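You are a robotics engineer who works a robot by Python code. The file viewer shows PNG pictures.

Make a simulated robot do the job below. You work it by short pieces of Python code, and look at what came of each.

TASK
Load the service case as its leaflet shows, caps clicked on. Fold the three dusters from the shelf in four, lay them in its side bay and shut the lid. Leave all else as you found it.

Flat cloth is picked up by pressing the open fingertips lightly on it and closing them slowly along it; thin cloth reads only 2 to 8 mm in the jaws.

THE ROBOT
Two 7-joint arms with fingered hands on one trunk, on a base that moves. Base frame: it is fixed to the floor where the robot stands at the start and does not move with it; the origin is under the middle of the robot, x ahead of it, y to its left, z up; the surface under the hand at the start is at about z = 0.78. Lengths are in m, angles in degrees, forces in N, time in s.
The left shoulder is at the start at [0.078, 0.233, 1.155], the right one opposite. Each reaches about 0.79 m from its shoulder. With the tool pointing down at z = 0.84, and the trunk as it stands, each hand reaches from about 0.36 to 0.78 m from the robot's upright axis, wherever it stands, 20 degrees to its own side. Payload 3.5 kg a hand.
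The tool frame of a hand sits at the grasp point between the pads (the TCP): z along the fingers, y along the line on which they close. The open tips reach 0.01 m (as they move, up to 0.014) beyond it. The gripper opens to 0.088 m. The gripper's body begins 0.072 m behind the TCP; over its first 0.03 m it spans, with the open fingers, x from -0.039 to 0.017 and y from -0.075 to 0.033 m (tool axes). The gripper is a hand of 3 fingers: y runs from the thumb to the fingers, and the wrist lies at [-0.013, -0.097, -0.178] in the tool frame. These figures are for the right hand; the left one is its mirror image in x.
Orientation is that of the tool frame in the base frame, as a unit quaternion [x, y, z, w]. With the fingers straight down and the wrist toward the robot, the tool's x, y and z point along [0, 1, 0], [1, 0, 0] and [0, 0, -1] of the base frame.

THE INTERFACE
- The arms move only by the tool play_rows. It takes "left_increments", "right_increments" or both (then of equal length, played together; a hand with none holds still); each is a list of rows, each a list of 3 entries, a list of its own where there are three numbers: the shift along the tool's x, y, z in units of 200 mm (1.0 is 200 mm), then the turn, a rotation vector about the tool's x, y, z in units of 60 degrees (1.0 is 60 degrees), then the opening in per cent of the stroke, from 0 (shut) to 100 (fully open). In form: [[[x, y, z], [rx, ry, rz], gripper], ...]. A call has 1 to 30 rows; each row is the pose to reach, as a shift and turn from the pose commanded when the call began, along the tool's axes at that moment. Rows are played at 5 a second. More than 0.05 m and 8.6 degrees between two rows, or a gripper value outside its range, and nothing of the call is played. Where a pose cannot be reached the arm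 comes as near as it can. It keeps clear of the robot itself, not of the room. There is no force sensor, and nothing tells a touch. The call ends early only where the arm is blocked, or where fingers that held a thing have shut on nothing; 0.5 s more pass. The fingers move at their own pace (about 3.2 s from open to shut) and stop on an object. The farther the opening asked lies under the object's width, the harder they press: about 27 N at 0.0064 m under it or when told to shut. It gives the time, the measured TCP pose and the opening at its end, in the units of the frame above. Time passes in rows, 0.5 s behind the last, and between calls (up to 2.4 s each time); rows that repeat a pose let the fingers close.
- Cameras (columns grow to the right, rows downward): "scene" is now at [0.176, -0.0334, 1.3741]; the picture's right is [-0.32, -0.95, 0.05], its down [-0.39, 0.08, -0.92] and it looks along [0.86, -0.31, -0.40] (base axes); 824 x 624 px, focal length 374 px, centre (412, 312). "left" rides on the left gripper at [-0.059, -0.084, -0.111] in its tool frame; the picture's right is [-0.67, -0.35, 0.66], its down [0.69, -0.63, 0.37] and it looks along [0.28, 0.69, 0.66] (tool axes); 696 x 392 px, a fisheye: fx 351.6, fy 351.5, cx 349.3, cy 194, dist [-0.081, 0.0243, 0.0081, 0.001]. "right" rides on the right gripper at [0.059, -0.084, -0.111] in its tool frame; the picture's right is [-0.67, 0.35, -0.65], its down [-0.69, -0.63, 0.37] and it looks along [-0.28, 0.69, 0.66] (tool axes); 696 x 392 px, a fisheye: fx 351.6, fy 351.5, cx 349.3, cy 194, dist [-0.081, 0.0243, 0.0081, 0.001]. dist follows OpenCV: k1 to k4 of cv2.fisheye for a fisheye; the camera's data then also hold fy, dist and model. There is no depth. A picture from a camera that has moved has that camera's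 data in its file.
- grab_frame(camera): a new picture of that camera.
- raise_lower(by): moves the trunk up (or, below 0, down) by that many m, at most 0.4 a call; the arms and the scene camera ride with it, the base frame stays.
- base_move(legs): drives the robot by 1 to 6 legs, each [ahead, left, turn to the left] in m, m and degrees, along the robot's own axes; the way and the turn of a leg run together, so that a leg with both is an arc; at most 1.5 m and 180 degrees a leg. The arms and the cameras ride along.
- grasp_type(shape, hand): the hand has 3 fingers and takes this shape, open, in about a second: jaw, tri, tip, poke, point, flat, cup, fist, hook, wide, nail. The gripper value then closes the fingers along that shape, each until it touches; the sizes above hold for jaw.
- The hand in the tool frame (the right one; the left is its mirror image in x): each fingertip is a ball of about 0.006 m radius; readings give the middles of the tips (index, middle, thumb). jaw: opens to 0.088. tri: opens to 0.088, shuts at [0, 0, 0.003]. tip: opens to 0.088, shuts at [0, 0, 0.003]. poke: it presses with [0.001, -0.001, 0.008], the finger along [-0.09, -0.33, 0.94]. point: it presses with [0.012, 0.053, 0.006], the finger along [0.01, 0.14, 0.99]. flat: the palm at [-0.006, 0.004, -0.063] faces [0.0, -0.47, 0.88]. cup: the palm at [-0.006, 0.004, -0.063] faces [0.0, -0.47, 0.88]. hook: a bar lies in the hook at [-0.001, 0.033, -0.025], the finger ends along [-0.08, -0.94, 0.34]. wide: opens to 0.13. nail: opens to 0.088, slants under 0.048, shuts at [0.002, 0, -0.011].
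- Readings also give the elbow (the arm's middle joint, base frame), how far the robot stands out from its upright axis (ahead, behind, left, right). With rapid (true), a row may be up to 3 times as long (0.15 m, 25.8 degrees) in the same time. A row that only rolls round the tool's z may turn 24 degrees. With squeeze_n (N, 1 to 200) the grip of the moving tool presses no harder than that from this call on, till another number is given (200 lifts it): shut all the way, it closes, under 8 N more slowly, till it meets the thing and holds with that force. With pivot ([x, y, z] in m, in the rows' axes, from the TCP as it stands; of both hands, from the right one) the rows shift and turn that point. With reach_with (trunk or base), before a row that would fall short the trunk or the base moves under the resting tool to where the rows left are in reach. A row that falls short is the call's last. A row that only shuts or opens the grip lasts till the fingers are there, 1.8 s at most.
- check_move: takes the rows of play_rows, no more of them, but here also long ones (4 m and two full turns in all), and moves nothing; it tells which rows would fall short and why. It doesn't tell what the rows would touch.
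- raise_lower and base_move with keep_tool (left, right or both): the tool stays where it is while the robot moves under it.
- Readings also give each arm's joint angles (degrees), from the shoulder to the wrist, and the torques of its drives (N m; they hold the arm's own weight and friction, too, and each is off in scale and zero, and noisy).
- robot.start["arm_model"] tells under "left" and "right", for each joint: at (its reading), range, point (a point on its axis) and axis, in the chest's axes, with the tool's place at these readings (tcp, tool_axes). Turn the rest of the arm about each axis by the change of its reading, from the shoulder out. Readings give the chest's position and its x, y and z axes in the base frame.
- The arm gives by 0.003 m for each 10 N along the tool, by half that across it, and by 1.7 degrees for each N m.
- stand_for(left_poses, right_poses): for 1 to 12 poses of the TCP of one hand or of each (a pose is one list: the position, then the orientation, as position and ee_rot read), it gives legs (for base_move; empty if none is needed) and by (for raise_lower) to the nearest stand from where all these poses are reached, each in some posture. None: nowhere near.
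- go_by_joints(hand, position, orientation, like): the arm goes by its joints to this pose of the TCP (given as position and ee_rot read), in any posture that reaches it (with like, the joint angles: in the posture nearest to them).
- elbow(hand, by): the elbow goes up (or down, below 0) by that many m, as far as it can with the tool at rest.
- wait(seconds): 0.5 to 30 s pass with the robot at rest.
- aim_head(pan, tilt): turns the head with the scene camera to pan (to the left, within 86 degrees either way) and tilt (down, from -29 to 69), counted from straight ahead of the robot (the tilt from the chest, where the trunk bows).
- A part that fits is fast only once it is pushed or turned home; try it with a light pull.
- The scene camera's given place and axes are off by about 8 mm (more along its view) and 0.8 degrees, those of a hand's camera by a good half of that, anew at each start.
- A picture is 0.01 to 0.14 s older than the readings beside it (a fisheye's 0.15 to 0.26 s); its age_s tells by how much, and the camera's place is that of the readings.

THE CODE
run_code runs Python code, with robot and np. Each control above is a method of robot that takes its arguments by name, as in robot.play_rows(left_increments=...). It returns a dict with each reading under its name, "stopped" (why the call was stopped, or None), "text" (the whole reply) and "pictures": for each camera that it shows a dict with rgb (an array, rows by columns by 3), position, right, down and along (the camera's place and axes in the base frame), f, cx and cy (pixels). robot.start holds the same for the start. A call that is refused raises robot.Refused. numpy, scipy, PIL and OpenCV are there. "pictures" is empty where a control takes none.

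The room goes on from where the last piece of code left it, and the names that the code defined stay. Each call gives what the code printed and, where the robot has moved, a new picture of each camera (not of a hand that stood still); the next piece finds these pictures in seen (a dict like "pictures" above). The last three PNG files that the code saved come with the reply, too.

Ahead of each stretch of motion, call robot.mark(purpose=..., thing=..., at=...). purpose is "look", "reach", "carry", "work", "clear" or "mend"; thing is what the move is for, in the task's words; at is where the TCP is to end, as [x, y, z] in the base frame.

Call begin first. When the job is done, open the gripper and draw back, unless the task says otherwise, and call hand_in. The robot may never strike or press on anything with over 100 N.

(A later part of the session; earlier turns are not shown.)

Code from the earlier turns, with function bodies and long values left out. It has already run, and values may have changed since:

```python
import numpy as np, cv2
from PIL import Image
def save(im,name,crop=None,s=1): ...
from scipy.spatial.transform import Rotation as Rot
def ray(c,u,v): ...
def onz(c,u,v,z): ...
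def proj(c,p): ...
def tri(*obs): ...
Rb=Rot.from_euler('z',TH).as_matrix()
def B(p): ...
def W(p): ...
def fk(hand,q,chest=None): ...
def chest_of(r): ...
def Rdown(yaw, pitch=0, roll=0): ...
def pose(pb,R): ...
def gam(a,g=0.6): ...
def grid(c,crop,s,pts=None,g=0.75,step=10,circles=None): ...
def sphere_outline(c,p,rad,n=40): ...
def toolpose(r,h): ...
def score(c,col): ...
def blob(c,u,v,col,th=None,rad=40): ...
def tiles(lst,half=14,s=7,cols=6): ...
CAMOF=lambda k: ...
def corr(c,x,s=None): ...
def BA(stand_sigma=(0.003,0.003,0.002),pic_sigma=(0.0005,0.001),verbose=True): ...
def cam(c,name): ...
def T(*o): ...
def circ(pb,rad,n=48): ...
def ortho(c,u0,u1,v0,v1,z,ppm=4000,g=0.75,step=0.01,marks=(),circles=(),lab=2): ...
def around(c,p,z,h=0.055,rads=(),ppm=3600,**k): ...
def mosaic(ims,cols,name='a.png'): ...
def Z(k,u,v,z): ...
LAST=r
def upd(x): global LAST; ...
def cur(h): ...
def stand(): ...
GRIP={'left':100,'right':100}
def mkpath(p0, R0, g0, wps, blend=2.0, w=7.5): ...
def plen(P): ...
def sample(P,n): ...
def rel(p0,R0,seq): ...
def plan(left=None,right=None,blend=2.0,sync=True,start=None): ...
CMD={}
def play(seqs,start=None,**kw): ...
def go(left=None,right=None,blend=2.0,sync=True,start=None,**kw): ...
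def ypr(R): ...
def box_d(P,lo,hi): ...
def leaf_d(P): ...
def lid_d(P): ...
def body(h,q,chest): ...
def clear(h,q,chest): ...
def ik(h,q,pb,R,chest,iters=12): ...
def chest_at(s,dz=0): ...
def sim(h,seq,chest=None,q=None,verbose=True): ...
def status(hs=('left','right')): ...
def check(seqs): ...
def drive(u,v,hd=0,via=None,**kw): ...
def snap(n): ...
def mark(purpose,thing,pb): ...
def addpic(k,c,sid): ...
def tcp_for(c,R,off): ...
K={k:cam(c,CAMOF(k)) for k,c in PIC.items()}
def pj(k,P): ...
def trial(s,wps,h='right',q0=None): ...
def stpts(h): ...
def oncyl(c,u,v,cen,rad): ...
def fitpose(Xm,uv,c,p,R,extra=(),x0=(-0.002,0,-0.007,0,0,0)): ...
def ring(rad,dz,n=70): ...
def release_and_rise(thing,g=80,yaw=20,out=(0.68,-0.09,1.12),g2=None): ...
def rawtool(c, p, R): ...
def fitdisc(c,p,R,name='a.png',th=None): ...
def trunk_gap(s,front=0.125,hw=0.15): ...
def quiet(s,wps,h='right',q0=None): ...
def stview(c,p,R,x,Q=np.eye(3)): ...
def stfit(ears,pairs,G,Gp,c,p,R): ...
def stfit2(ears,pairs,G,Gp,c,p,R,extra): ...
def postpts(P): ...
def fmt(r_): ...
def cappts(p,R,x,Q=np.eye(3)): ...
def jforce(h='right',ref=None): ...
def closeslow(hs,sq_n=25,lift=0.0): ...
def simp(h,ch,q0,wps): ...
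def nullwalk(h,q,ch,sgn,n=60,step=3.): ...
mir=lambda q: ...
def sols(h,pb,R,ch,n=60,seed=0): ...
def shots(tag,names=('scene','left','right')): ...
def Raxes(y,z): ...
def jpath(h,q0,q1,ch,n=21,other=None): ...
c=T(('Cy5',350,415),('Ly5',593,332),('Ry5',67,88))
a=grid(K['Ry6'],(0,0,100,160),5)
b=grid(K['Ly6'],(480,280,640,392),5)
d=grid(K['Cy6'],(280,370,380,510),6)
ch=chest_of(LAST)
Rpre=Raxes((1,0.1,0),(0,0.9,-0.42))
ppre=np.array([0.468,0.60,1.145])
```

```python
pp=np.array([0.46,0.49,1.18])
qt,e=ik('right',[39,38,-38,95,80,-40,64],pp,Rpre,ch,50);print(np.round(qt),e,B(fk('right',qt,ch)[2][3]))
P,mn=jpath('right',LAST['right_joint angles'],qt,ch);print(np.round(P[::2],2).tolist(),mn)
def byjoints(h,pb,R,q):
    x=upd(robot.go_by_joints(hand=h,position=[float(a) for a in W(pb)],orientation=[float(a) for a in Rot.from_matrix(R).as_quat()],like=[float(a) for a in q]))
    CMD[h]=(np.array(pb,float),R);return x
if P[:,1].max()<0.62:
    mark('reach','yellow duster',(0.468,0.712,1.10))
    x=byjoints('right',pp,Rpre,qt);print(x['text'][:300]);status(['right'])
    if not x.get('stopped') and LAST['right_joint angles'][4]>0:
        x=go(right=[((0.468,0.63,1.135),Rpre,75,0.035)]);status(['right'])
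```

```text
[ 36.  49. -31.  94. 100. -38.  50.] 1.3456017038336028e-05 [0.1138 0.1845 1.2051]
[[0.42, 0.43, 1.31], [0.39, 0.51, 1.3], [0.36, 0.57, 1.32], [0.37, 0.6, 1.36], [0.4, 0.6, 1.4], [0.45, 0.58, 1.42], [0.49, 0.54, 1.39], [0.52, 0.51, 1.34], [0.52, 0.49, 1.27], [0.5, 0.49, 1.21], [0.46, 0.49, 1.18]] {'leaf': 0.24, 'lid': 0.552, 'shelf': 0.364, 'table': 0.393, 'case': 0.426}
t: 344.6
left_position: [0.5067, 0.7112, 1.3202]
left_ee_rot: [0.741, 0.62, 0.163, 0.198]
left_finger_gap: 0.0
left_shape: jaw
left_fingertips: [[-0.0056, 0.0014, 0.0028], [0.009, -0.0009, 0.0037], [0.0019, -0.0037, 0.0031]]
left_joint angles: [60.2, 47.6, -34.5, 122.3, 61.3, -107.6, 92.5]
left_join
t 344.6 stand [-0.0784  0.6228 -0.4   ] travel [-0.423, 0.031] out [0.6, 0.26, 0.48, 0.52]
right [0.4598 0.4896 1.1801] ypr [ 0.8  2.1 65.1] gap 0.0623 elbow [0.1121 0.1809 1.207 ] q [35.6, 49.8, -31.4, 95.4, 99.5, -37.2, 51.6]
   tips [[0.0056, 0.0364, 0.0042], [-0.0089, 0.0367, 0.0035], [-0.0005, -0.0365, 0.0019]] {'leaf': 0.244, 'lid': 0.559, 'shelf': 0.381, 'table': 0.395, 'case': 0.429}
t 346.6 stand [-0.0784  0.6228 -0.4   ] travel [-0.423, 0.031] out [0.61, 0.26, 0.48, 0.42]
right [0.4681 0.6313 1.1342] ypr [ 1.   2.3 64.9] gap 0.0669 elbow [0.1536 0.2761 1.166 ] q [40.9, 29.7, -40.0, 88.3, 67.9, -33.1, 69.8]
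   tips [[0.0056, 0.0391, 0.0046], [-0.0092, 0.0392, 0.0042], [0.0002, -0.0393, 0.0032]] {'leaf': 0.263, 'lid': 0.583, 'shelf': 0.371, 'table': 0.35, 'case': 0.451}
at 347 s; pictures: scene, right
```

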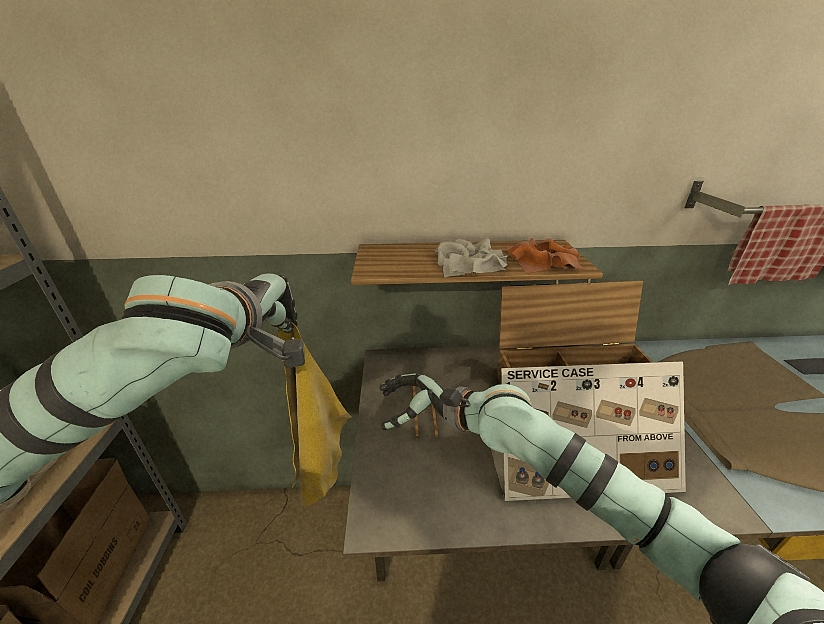

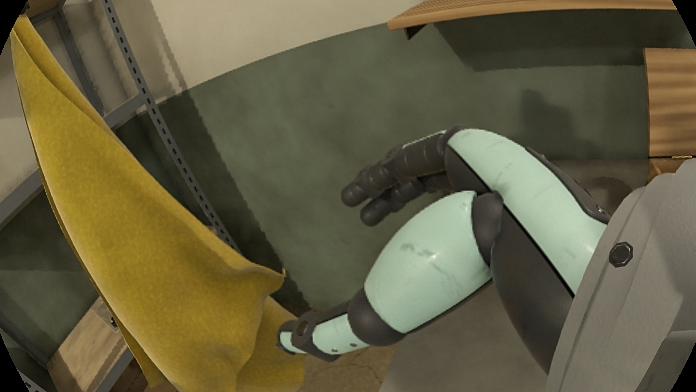

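```python
shots('y7')
a=grid(K['Ry7'],(180,200,330,392),5);b=grid(K['Ly7'],(520,290,640,392),5);d=grid(K['Cy7'],(300,380,380,470),6)
mosaic([a,d],2,'a.png');Image.fromarray(b).save('b.png')
```

```text
at 347 s; pictures: a.png, b.png
```

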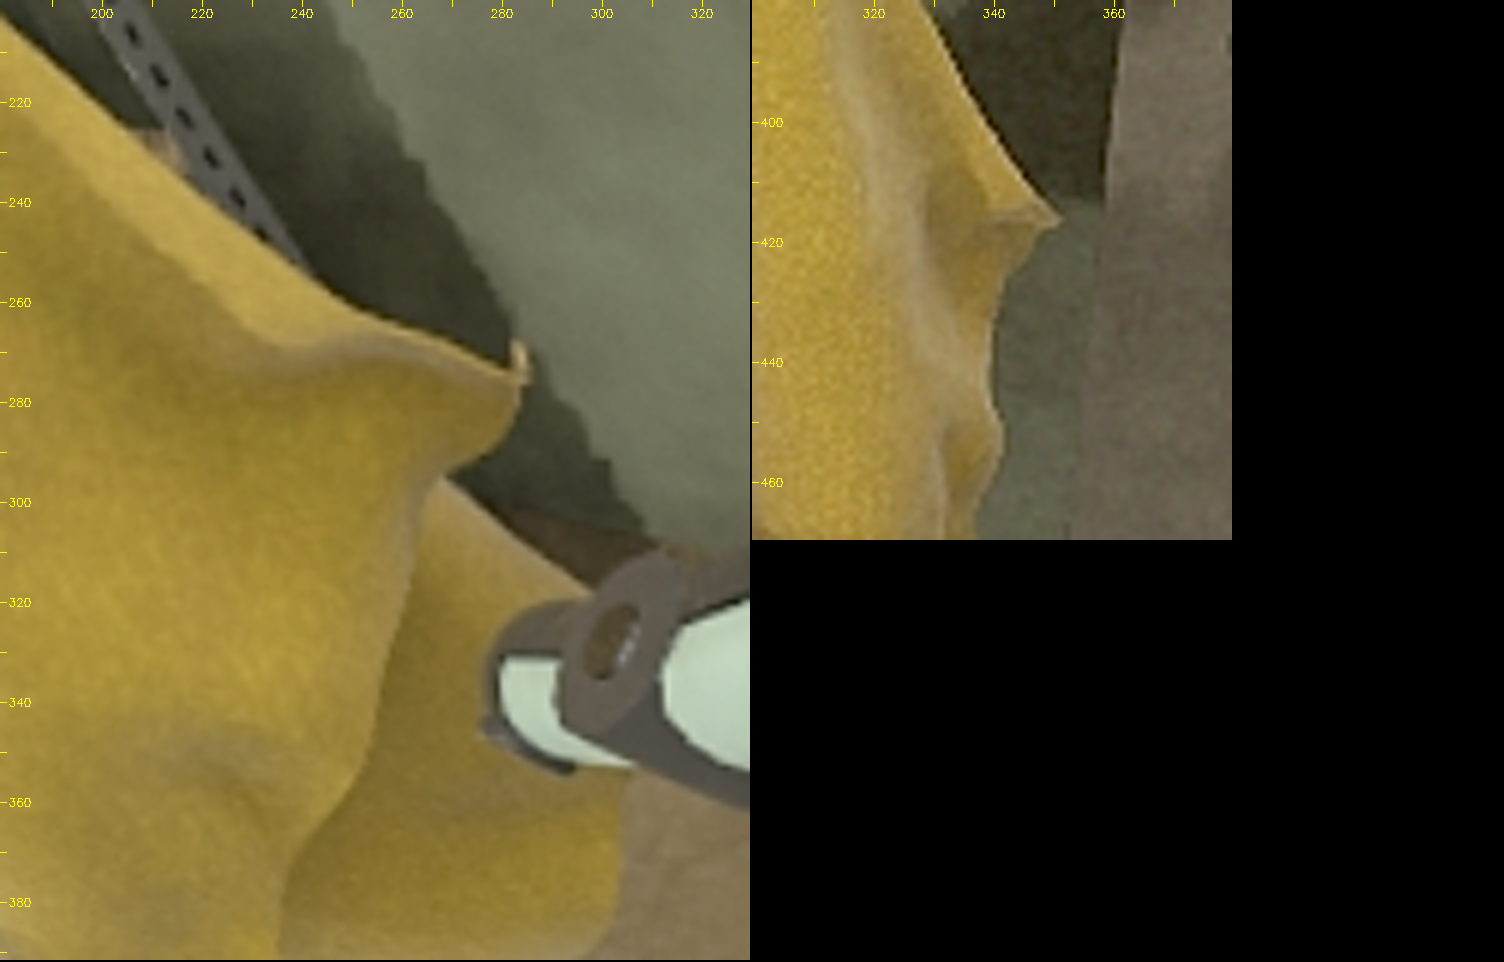

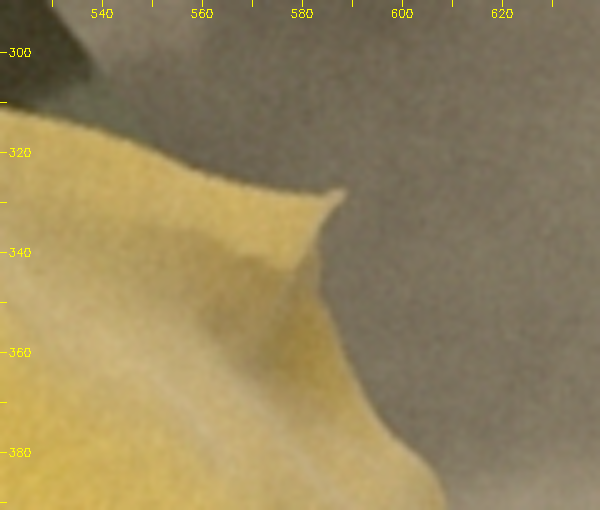

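```python
print(T(('Ry7',285,276),('Cy7',351,416),('Ly7',586,329)))
print(T(('Ry7',236,272),('Cy7',339,417),('Ly7',577,344)))
print(T(('Ry7',267,294),('Cy7',342,425)))
print(T(('Ry7',252,352),('Cy7',340,445)))
print(T(('Ry7',200,220),('Cy7',334,391)))
for P in [(0.472,0.712,1.10),(0.468,0.716,1.10),(0.465,0.72,1.10)]:
    print(P,[np.round(pj(K[k],W(P))) for k in ('Ry7','Cy7','Ly7')])
```

```text
(array([0.4899, 0.6965, 1.0894]), array([0.0011, 0.002 , 0.0011]))
(array([0.4701, 0.712 , 1.1112]), array([0.0007, 0.0012, 0.001 ]))
(array([0.48  , 0.712 , 1.0795]), array([0.0016, 0.0016]))
(array([0.4422, 0.7109, 1.0676]), array([0.0056, 0.0056]))
(array([0.4769, 0.7174, 1.1555]), array([0.0067, 0.0067]))
(0.472, 0.712, 1.1) [array([246., 281.]), array([341., 421.]), array([579., 348.])]
(0.468, 0.716, 1.1) [array([239., 284.]), array([338., 423.]), array([578., 354.])]
(0.465, 0.72, 1.1) [array([232., 287.]), array([335., 424.]), array([576., 360.])]
at 347 s; pictures: none, as the robot has not moved
```

```python
Rz38=Rot.from_euler('z',38,degrees=True).as_matrix();Rg=Rz38@Rpre
zb=Rb.T@Rg[:,2];pg=np.array([0.474,0.714,1.098])
sq=plan(right=[(pg-0.055*zb,Rg,72,0.025),(pg,None,66,0.015),(pg,None,0,0.01,9),(None,None,0,0.01,2)],blend=1.5)
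sim('right',sq['right'])
x=play(sq,squeeze_n=25);print(x.get('stopped'));status(['right'])
```

```text
right n 22 err 0.0257 {'leaf': 0.167, 'lid': 0.481, 'shelf': 0.285, 'table': 0.312, 'case': 0.366} q [ 68.   8. -58.  24. 161. -70.  -5.] elbow [0.2254 0.4243 1.2469] ext 0.586
None
t 348.4 stand [-0.0784  0.6228 -0.4   ] travel [-0.423, 0.031] out [0.65, 0.26, 0.48, 0.31]
right [0.498  0.6687 1.1229] ypr [33.3  2.  65. ] gap 0.0629 elbow [0.2331 0.4289 1.27  ] q [70.2, 6.6, -30.0, 12.8, 139.2, -78.7, -1.4]
   tips [[0.0044, 0.0368, 0.0027], [-0.0087, 0.0373, 0.0026], [0.0007, -0.0371, 0.0034]] {'leaf': 0.167, 'lid': 0.48, 'shelf': 0.281, 'table': 0.339, 'case': 0.367}
at 349 s; pictures: scene, right
```

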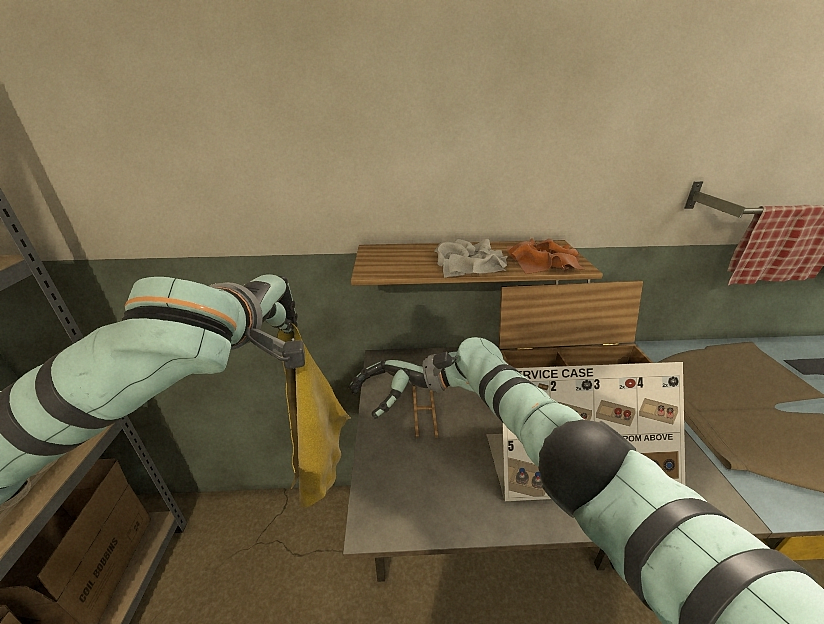

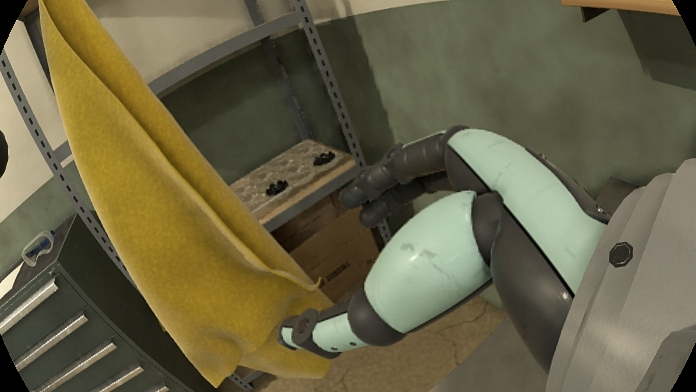

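```python
GRIP['right']=72;CMD['right']=cur('right')
def play(seqs,start=None,force=False,**kw):
    n=len(next(iter(seqs.values())));base={h:(start[h] if start and h in start else cur(h)) for h in seqs}
    if not force:
        for h in seqs:
            q=LAST[h+'_joint angles'];ch=chest_of(LAST);em=0
            for p,R,g in seqs[h]:
                q,e=ik(h,q,p,R,ch);em=max(em,e)
            assert em<0.002,(h,'would fall short',em)
    k=int(np.ceil(n/30));cuts=[round(i*n/k) for i in range(k+1)]
    for a,b in zip(cuts[:-1],cuts[1:]):
        x=upd(robot.play_rows(**{h+'_increments':rel(*base[h],seqs[h][a:b]) for h in seqs},**kw))
        short=False
        for h in seqs:
            base[h]=seqs[h][b-1][:2];GRIP[h]=seqs[h][b-1][2];CMD[h]=base[h]
            if np.linalg.norm(cur(h)[0]-base[h][0])>0.012: short=True
        if x.get('stopped') or short:
            print('SHORT/STOP',x['text'][-600:])
            for h in seqs:
                CMD[h]=cur(h);g=LAST[h+'_finger_gap']/0.088*100
                if g>14: GRIP[h]=g
            x['short']=True;break
    return x
for yw in (28,24,20):
    Rg=Rot.from_euler('z',yw,degrees=True).as_matrix()@Rpre
    sq=plan(right=[(pg,Rg,68,0.013),(pg,None,0,0.01,9),(None,None,0,0.01,2)],blend=1.5);sim('right',sq['right'])
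shots('y8')
a=grid(K['Ry8'],(220,200,370,392),4);d=grid(K['Cy8'],(300,360,400,470),6)
mosaic([a,d],2,'a.png')
```

```text
right n 17 err 1.0934 {'leaf': 0.167, 'lid': 0.481, 'shelf': 0.283, 'table': 0.334, 'case': 0.366} q [ 170.   29.    3.    2.  116. -105. -172.] elbow [-0.0432  0.422   1.689 ] ext 0.588
right n 17 err 1.1059 {'leaf': 0.167, 'lid': 0.481, 'shelf': 0.283, 'table': 0.334, 'case': 0.366} q [ 170.   28.    0.    2.  112.  -98. -172.] elbow [-0.0431  0.4265  1.6885] ext 0.588
right n 17 err 0.0002 {'leaf': 0.167, 'lid': 0.481, 'shelf': 0.283, 'table': 0.311, 'case': 0.366} q [ 53.  13. -42.  52. 119. -44.  14.] elbow [0.1979 0.3738 1.1921] ext 0.552
at 350 s; pictures: a.png
```

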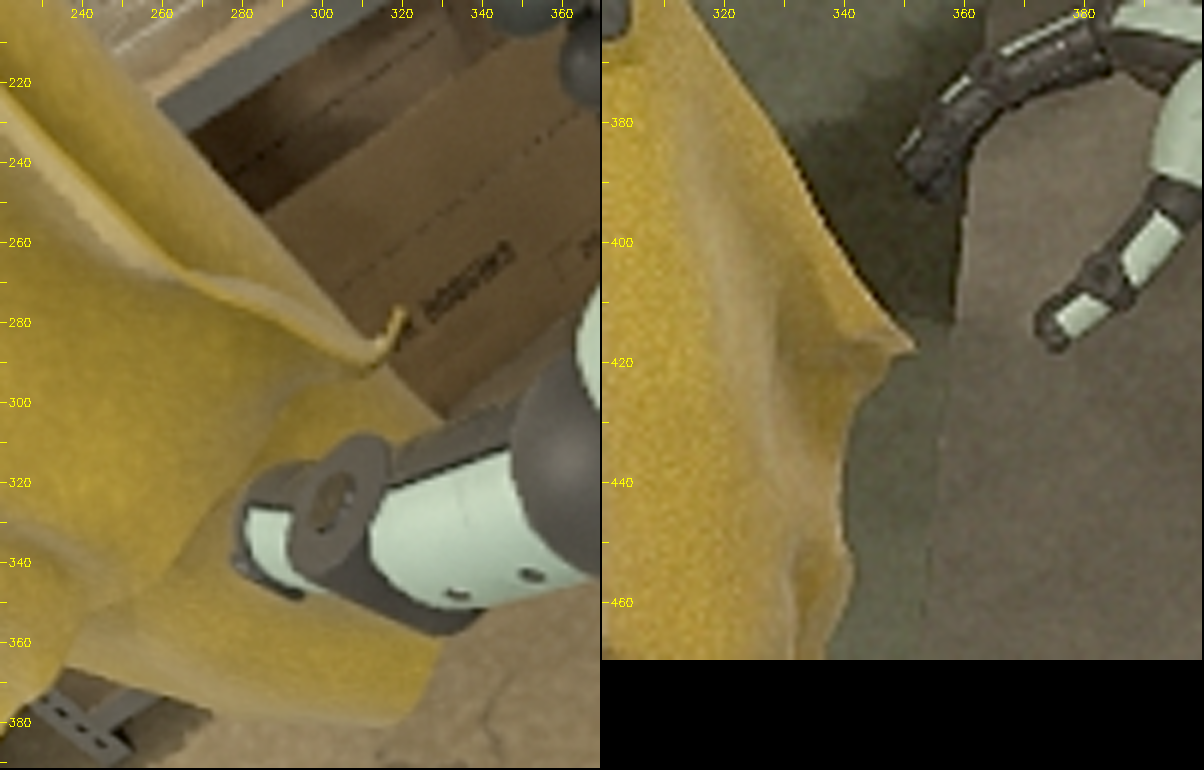

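```python
Rg=Rot.from_euler('z',20,degrees=True).as_matrix()@Rpre
pg=np.array([0.474,0.716,1.097])
sq=plan(right=[((0.49,0.683,1.113),Rot.from_euler('z',22,degrees=True).as_matrix()@Rpre,70,0.012),(pg,Rg,66,0.013),(pg,None,0,0.01,9),(None,None,0,0.01,2)],blend=1.5);sim('right',sq['right'])
x=play(sq,squeeze_n=25);print(x.get('stopped'));status(['right'])
```

```text
right n 18 err 0.0002 {'leaf': 0.169, 'lid': 0.484, 'shelf': 0.287, 'table': 0.31, 'case': 0.368} q [ 53.  13. -42.  52. 119. -44.  14.] elbow [0.1979 0.3761 1.1919] ext 0.553
None
t 356.0 stand [-0.0784  0.6228 -0.4   ] travel [-0.423, 0.031] out [0.61, 0.26, 0.48, 0.33]
right [0.4726 0.715  1.0978] ypr [21.2  2.4 65. ] gap 0.0015 elbow [0.1941 0.3721 1.187 ] q [52.1, 13.3, -40.6, 54.8, 116.1, -44.4, 16.3]
   tips [[0.0063, 0.004, 0.002], [-0.0103, 0.0057, 0.0022], [-0.0005, 0.0, 0.0003]] {'leaf': 0.225, 'lid': 0.549, 'shelf': 0.338, 'table': 0.313, 'case': 0.412}
at 356 s; pictures: scene, right
```

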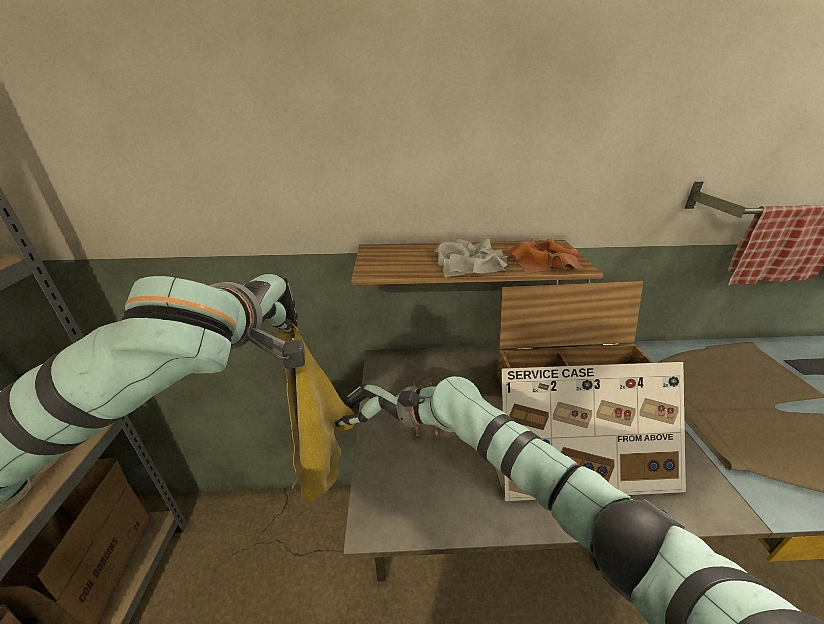

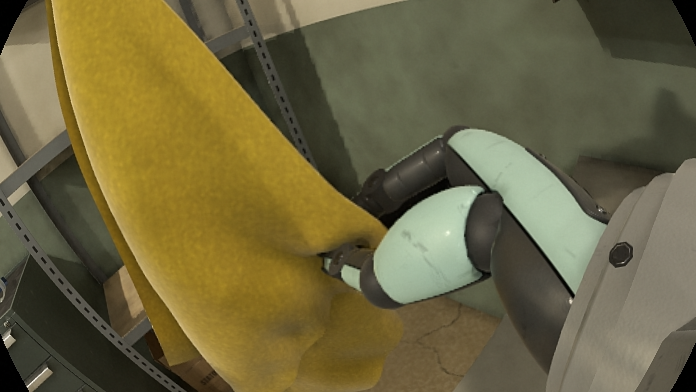

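```python
ch=chest_of(LAST);s0=stand()
for h,v,yw in (('left',0.742,-5),('right',0.514,5)):
    q,s=simp(h,ch,LAST[h+'_joint angles'],[((0.375,v,1.21),Rdown(yw,25),0,0.03)]);print(h,'spread',s)
    for dz in (-0.21,):
        c2=chest_at(s0,dz)
        q2,s=simp(h,c2,q,[((0.45,v,0.98),None,0,0.03),((0.60,v,0.85),None,0,0.03),((0.53,v,0.88),None,0,0.03),((0.40,v,0.80),Rdown(yw,50),0,0.03)]);print(h,'fold',s)
```

```text
left spread err 0.0001 ext 0.330 dq 3 margin J4 10 leaf 0.527 lid 0.819 shelf 0.487 table 0.475 case 0.714 q [  47   45  -43  134   51 -112  102] elb [0.16 1.03 1.23]
left fold err 0.0002 ext 0.513 dq 13 margin J4 12 leaf 0.310 lid 0.594 shelf 0.364 table 0.069 case 0.472 q [ 20  35 -59 103 -39 -65 115] elb [0.05 1.01 0.9 ]
right spread err 0.0002 ext 0.538 dq 21 margin J4 11 leaf 0.231 lid 0.556 shelf 0.342 table 0.319 case 0.419 q [  60   52  -58  133   53 -107  114] elb [0.18 0.2  1.29]
right fold err 0.0002 ext 0.516 dq 12 margin J4 13 leaf 0.098 lid 0.431 shelf 0.362 table 0.066 case 0.269 q [ 30  38 -71 102 -31 -77 125] elb [0.09 0.23 0.93]
at 356 s; pictures: none, as the robot has not moved
```

```python
mark('work','yellow duster',(0.37,0.628,1.0))
x=go(left=[((0.37,0.742,1.21),Rdown(-5,25),0,0.02)],right=[((0.37,0.516,1.21),Rdown(5,25),0,0.02)],blend=3)
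if not x.get('short'):
    x=upd(robot.raise_lower(by=-0.21))
    x=upd(robot.aim_head(pan=0,tilt=45))
status()
```

```text
t 364.6 stand [-0.0784  0.6228 -0.4   ] travel [-0.213, 0.241] out [0.48, 0.26, 0.34, 0.39]
left [0.37   0.7409 1.0004] ypr [-5.1 24.8  0. ] gap 0.0 elbow [0.1405 0.8944 0.873 ] q [34.2, 12.0, -19.6, 143.8, 43.0, -134.1, 74.2]
   tips [[-0.0056, 0.0014, 0.0028], [0.009, -0.0009, 0.0037], [0.0019, -0.0037, 0.0031]] {'leaf': 0.457, 'lid': 0.775, 'shelf': 0.513, 'table': 0.263, 'case': 0.631}
right [0.3692 0.5156 1.0002] ypr [ 4.6 25.2 -0.2] gap 0.0015 elbow [0.1688 0.3076 0.904 ] q [40.4, 22.2, -27.8, 142.9, 49.7, -137.2, 91.1]
   tips [[0.0063, 0.004, 0.002], [-0.01, 0.0053, 0.0014], [-0.0005, 0.0, 0.0003]] {'leaf': 0.295, 'lid': 0.658, 'shelf': 0.514, 'table': 0.206, 'case': 0.483}
at 365 s; pictures: scene, right, left
```

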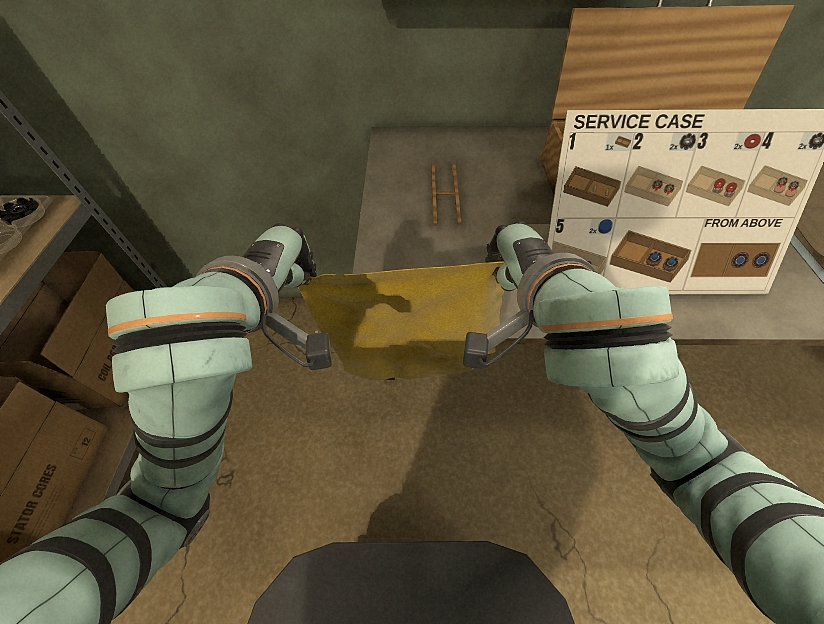

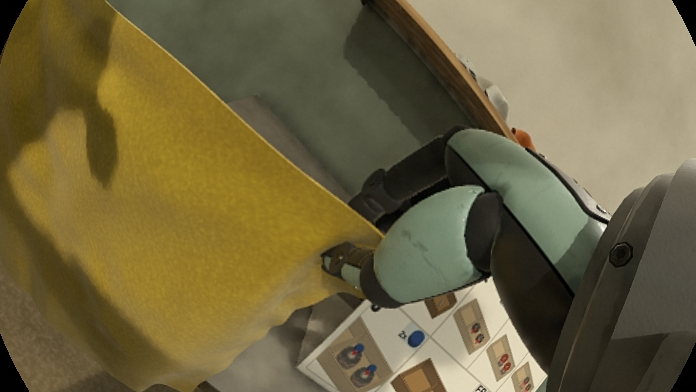

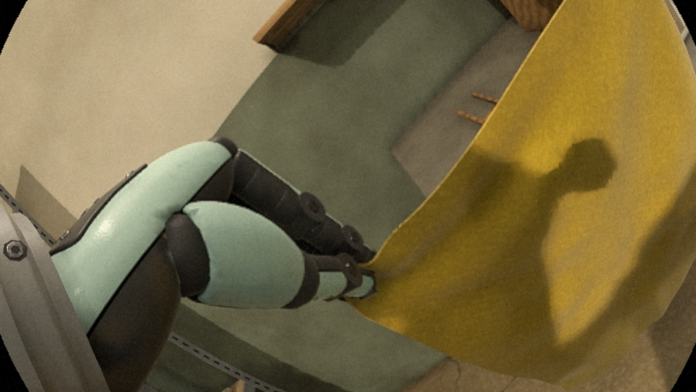

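```python
shots('y9')
Image.fromarray(grid(K['Cy9'],(280,240,540,400),4.5)).save('a.png')
save(K['Ry9'],'b.png',s=1.5);save(K['Ly9'],'c.png',s=1.5)
```

```text
at 365 s; pictures: a.png, b.png, c.png
```

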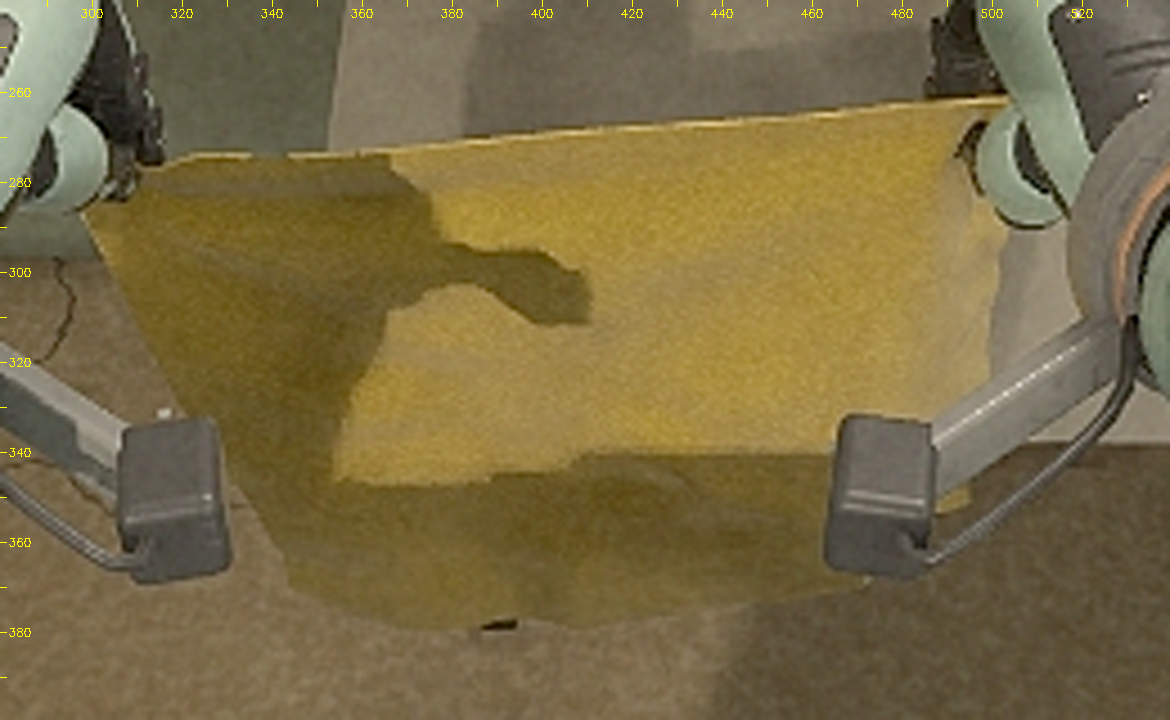

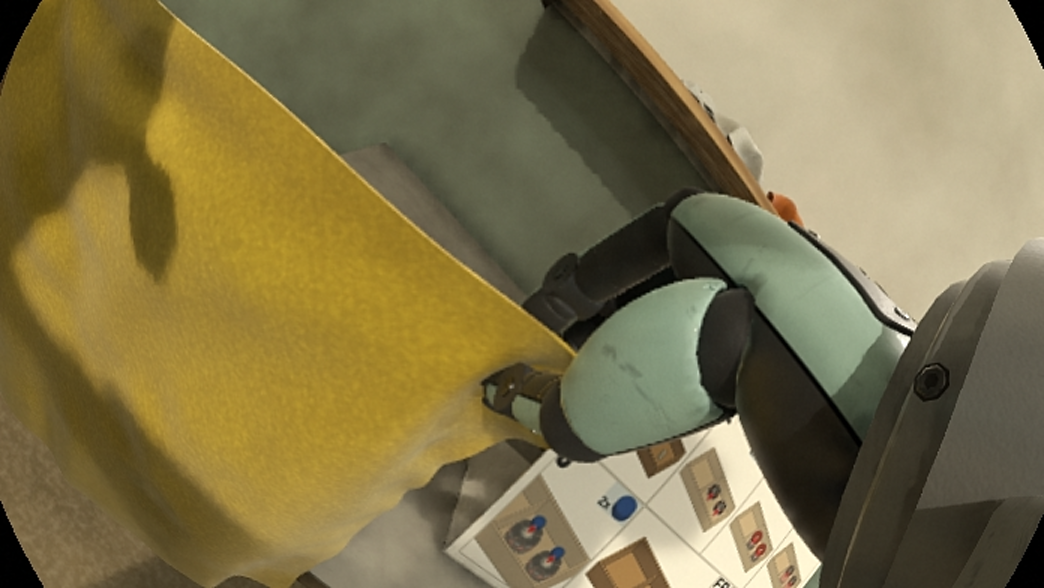

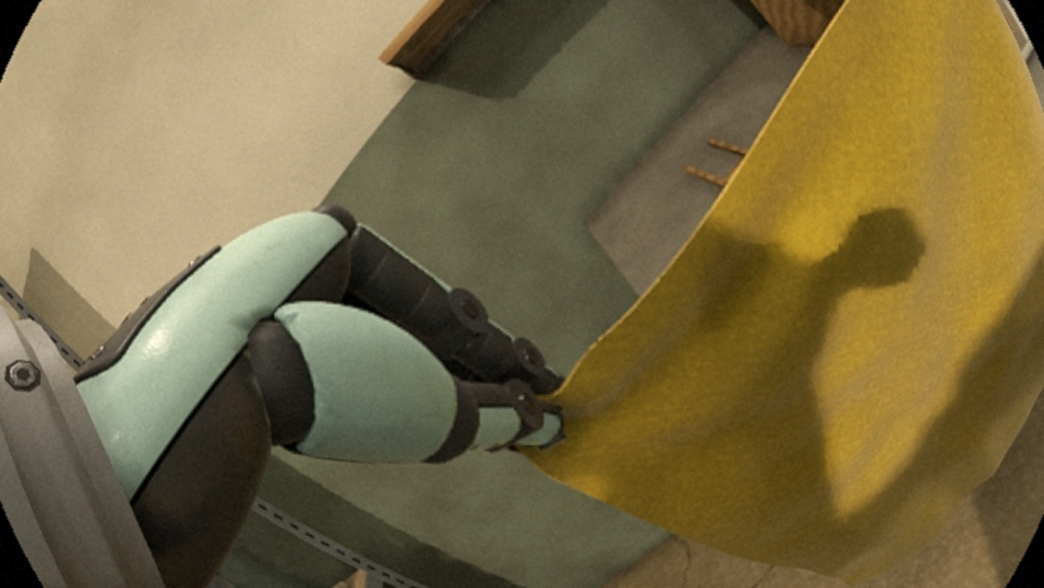

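```python
print(Z('Cy9',343,369,0.735),Z('Cy9',495,351,0.755),Z('Cy9',520,338,0.78))
def arcpath(v,yw,dl,pts,pit):
    out=[]
    for (r,a),pt in zip(pts,pit):
        out.append(((0.417+(r-dl)*np.cos(np.radians(a)),v,0.78+(r-dl)*np.sin(np.radians(a))),Rdown(yw,pt),0,0.016))
    return out
pts=[(0.212,88),(0.205,62),(0.205,38),(0.212,17)];pit=[22,17,12,10]
sq=plan(left=arcpath(0.747,-5,0,pts,pit),right=arcpath(0.523,5,0.012,pts,pit),blend=3)
sim('left',sq['left']);sim('right',sq['right'])
mark('work','yellow duster',(0.615,0.635,0.84))
x=play(sq);status()
```

```text
[0.3816 0.7404 0.735 ] [0.4025 0.4715 0.755 ] [0.4134 0.4312 0.78  ]
left n 23 err 0.0002 {'leaf': 0.301, 'lid': 0.563, 'shelf': 0.323, 'table': 0.113, 'case': 0.447} q [ 58.  19. -25.  65.  35. -70.  48.] elbow [0.2398 0.8976 0.9642] ext 0.527
right n 23 err 0.0002 {'leaf': 0.097, 'lid': 0.398, 'shelf': 0.333, 'table': 0.108, 'case': 0.248} q [ 61.  23. -38.  66.  39. -69.  59.] elbow [0.2468 0.3374 0.9804] ext 0.523
t 369.6 stand [-0.0784  0.6228 -0.4   ] travel [-0.213, 0.241] out [0.73, 0.26, 0.35, 0.36]
left [0.6205 0.748  0.8424] ypr [-4.7 10.3 -0. ] gap 0.0 elbow [0.2366 0.8981 0.959 ] q [56.6, 18.6, -23.1, 67.1, 33.8, -71.4, 48.0]
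   tips [[-0.0056, 0.0014, 0.0028], [0.009, -0.0009, 0.0037], [0.0006, -0.0033, 0.0029]] {'leaf': 0.303, 'lid': 0.566, 'shelf': 0.326, 'table': 0.116, 'case': 0.45}
right [0.6082 0.5248 0.837 ] ypr [ 5.1 10.1  0.1] gap 0.0015 elbow [0.2434 0.3375 0.974 ] q [60.0, 21.9, -36.1, 68.3, 37.5, -70.5, 58.7]
   tips [[0.0063, 0.004, 0.002], [-0.01, 0.0053, 0.0014], [-0.0018, 0.001, -0.0002]] {'leaf': 0.1, 'lid': 0.402, 'shelf': 0.335, 'table': 0.11, 'case': 0.252}
at 370 s; pictures: scene, right, left
```

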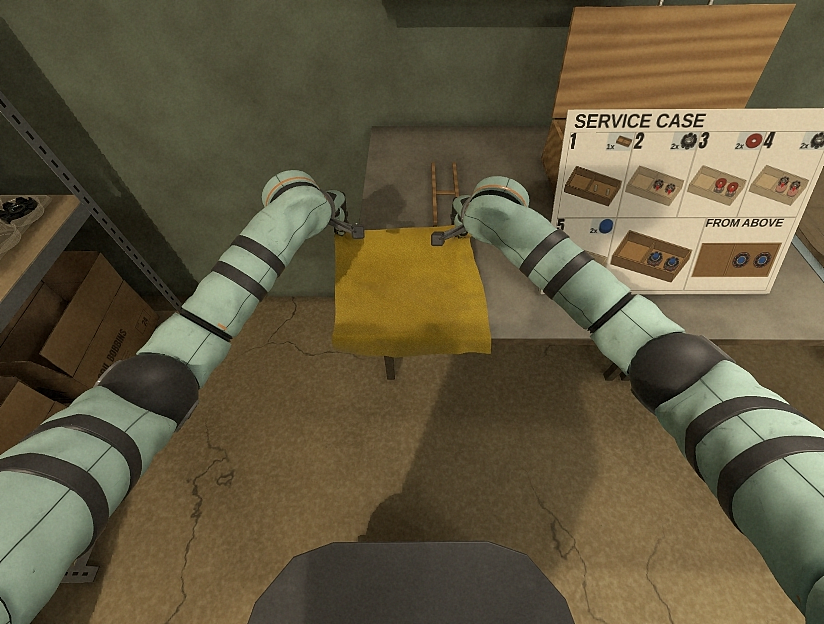

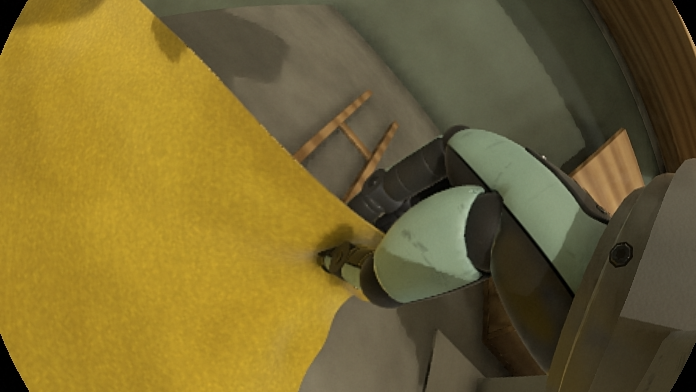

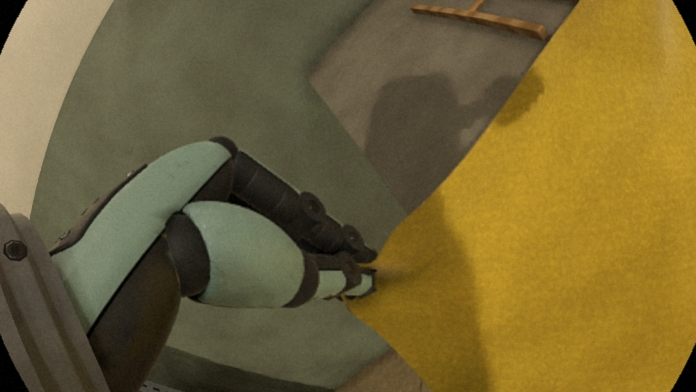

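```python
shots('y10',('scene',))
Image.fromarray(ortho(K['Cy10'],0.34,0.72,0.42,0.82,0.78,ppm=2600)).save('a.png')
```

```text
at 370 s; pictures: a.png
```

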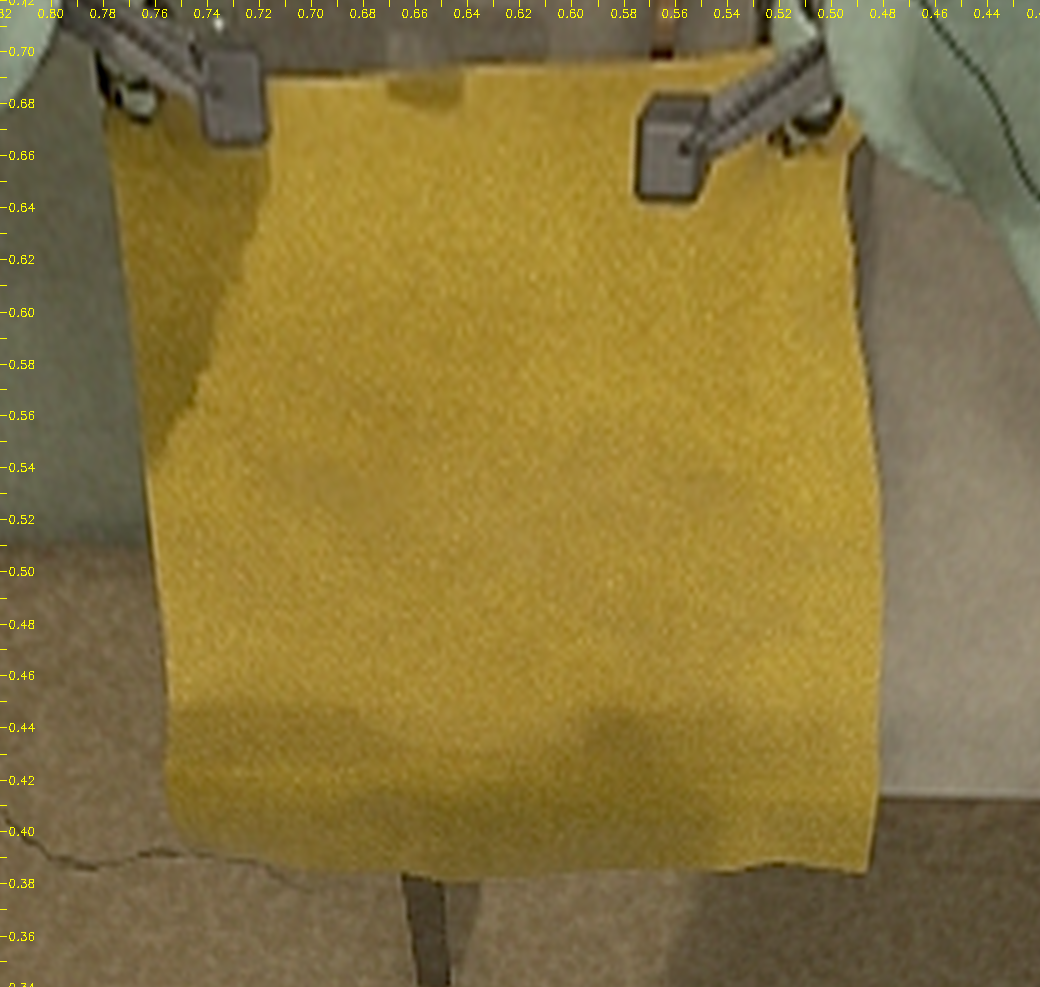

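```python
def foldback(v,yw,dl,uf,p0,ang=(55,90,122,148),r=0.118,pit=(15,25,35,43)):
    out=[(p0,None,0,0.008)]
    for a,pt in zip(ang,pit):
        out.append(((uf+(r-dl)*np.cos(np.radians(a)),v,0.78+(r-dl)*np.sin(np.radians(a))),Rdown(yw,pt),0,0.016))
    return out
pl=CMD['left'][0];pr=CMD['right'][0]
sq=plan(left=foldback(0.745,-5,0,0.535,pl+[0.02,0,0]),right=foldback(0.518,5,0.01,0.535,pr+[0.02,0,0]),blend=2)
sim('left',sq['left']);sim('right',sq['right'])
mark('work','yellow duster',(0.41,0.632,0.80))
x=play(sq);status()
```

```text
left n 20 err 0.0000 {'leaf': 0.299, 'lid': 0.555, 'shelf': 0.314, 'table': 0.089, 'case': 0.44} q [ 14.  23. -33. 117. -21. -55.  71.] elbow [0.0365 0.9642 0.8501] ext 0.356
right n 20 err 0.0002 {'leaf': 0.093, 'lid': 0.387, 'shelf': 0.322, 'table': 0.078, 'case': 0.24} q [ 24.  30. -44. 114. -21. -65.  87.] elbow [0.083  0.2588 0.8734] ext 0.369
t 374.9 stand [-0.0784  0.6228 -0.4   ] travel [-0.213, 0.241] out [0.54, 0.26, 0.42, 0.44]
left [0.4336 0.7454 0.8432] ypr [-5.  42.7 -0.1] gap 0.0 elbow [0.0346 0.9661 0.851 ] q [13.8, 23.8, -32.5, 117.9, -20.1, -55.9, 70.6]
   tips [[-0.0056, 0.0014, 0.0028], [0.009, -0.0009, 0.0037], [0.0006, -0.0033, 0.0029]] {'leaf': 0.37, 'lid': 0.721, 'shelf': 0.53, 'table': 0.094, 'case': 0.578}
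right [0.4424 0.518  0.8389] ypr [ 5.2 42.7 -0.3] gap 0.0007 elbow [0.0819 0.2585 0.874 ] q [23.6, 30.2, -43.8, 114.7, -19.6, -65.6, 86.5]
   tips [[0.0063, 0.004, 0.002], [-0.0103, 0.0033, 0.0017], [-0.0009, 0.0007, 0.0001]] {'leaf': 0.18, 'lid': 0.58, 'shelf': 0.523, 'table': 0.084, 'case': 0.398}
at 375 s; pictures: scene, right, left
```

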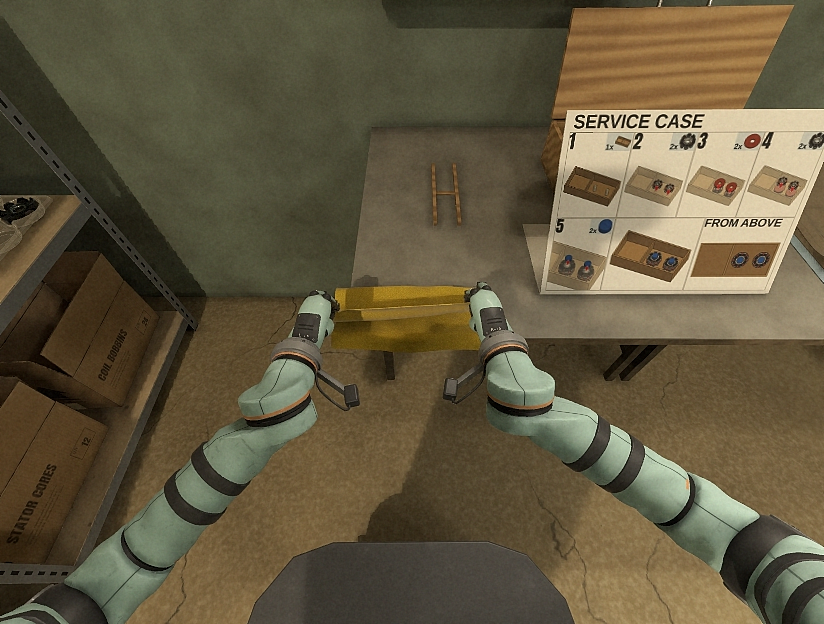

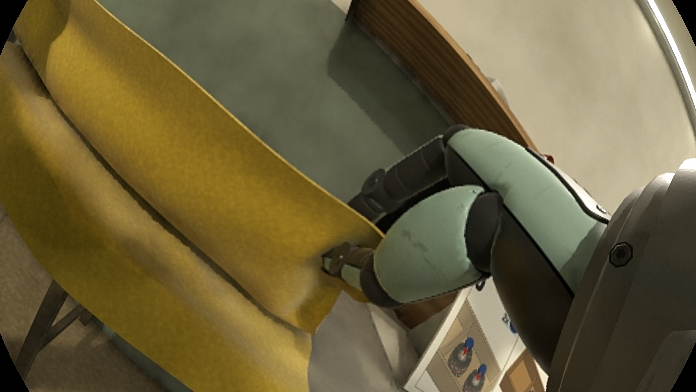

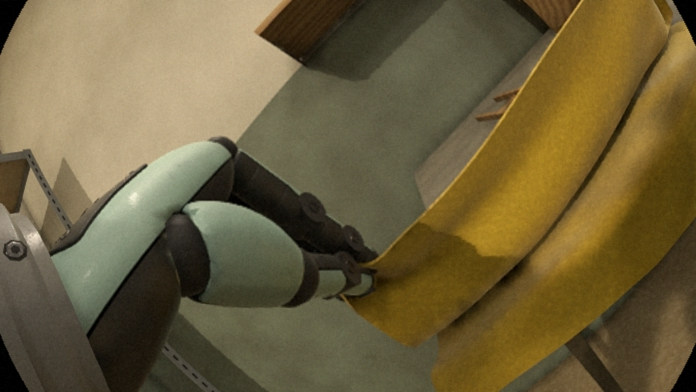

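```python
shots('y11')
Image.fromarray(grid(K['Cy11'],(310,270,510,370),6)).save('a.png')
Image.fromarray(grid(K['Ry11'],(0,0,400,392),2.5)).save('b.png')
Image.fromarray(grid(K['Ly11'],(330,0,696,392),2.5)).save('c.png')
```

```text
at 378 s; pictures: a.png, b.png, c.png
```

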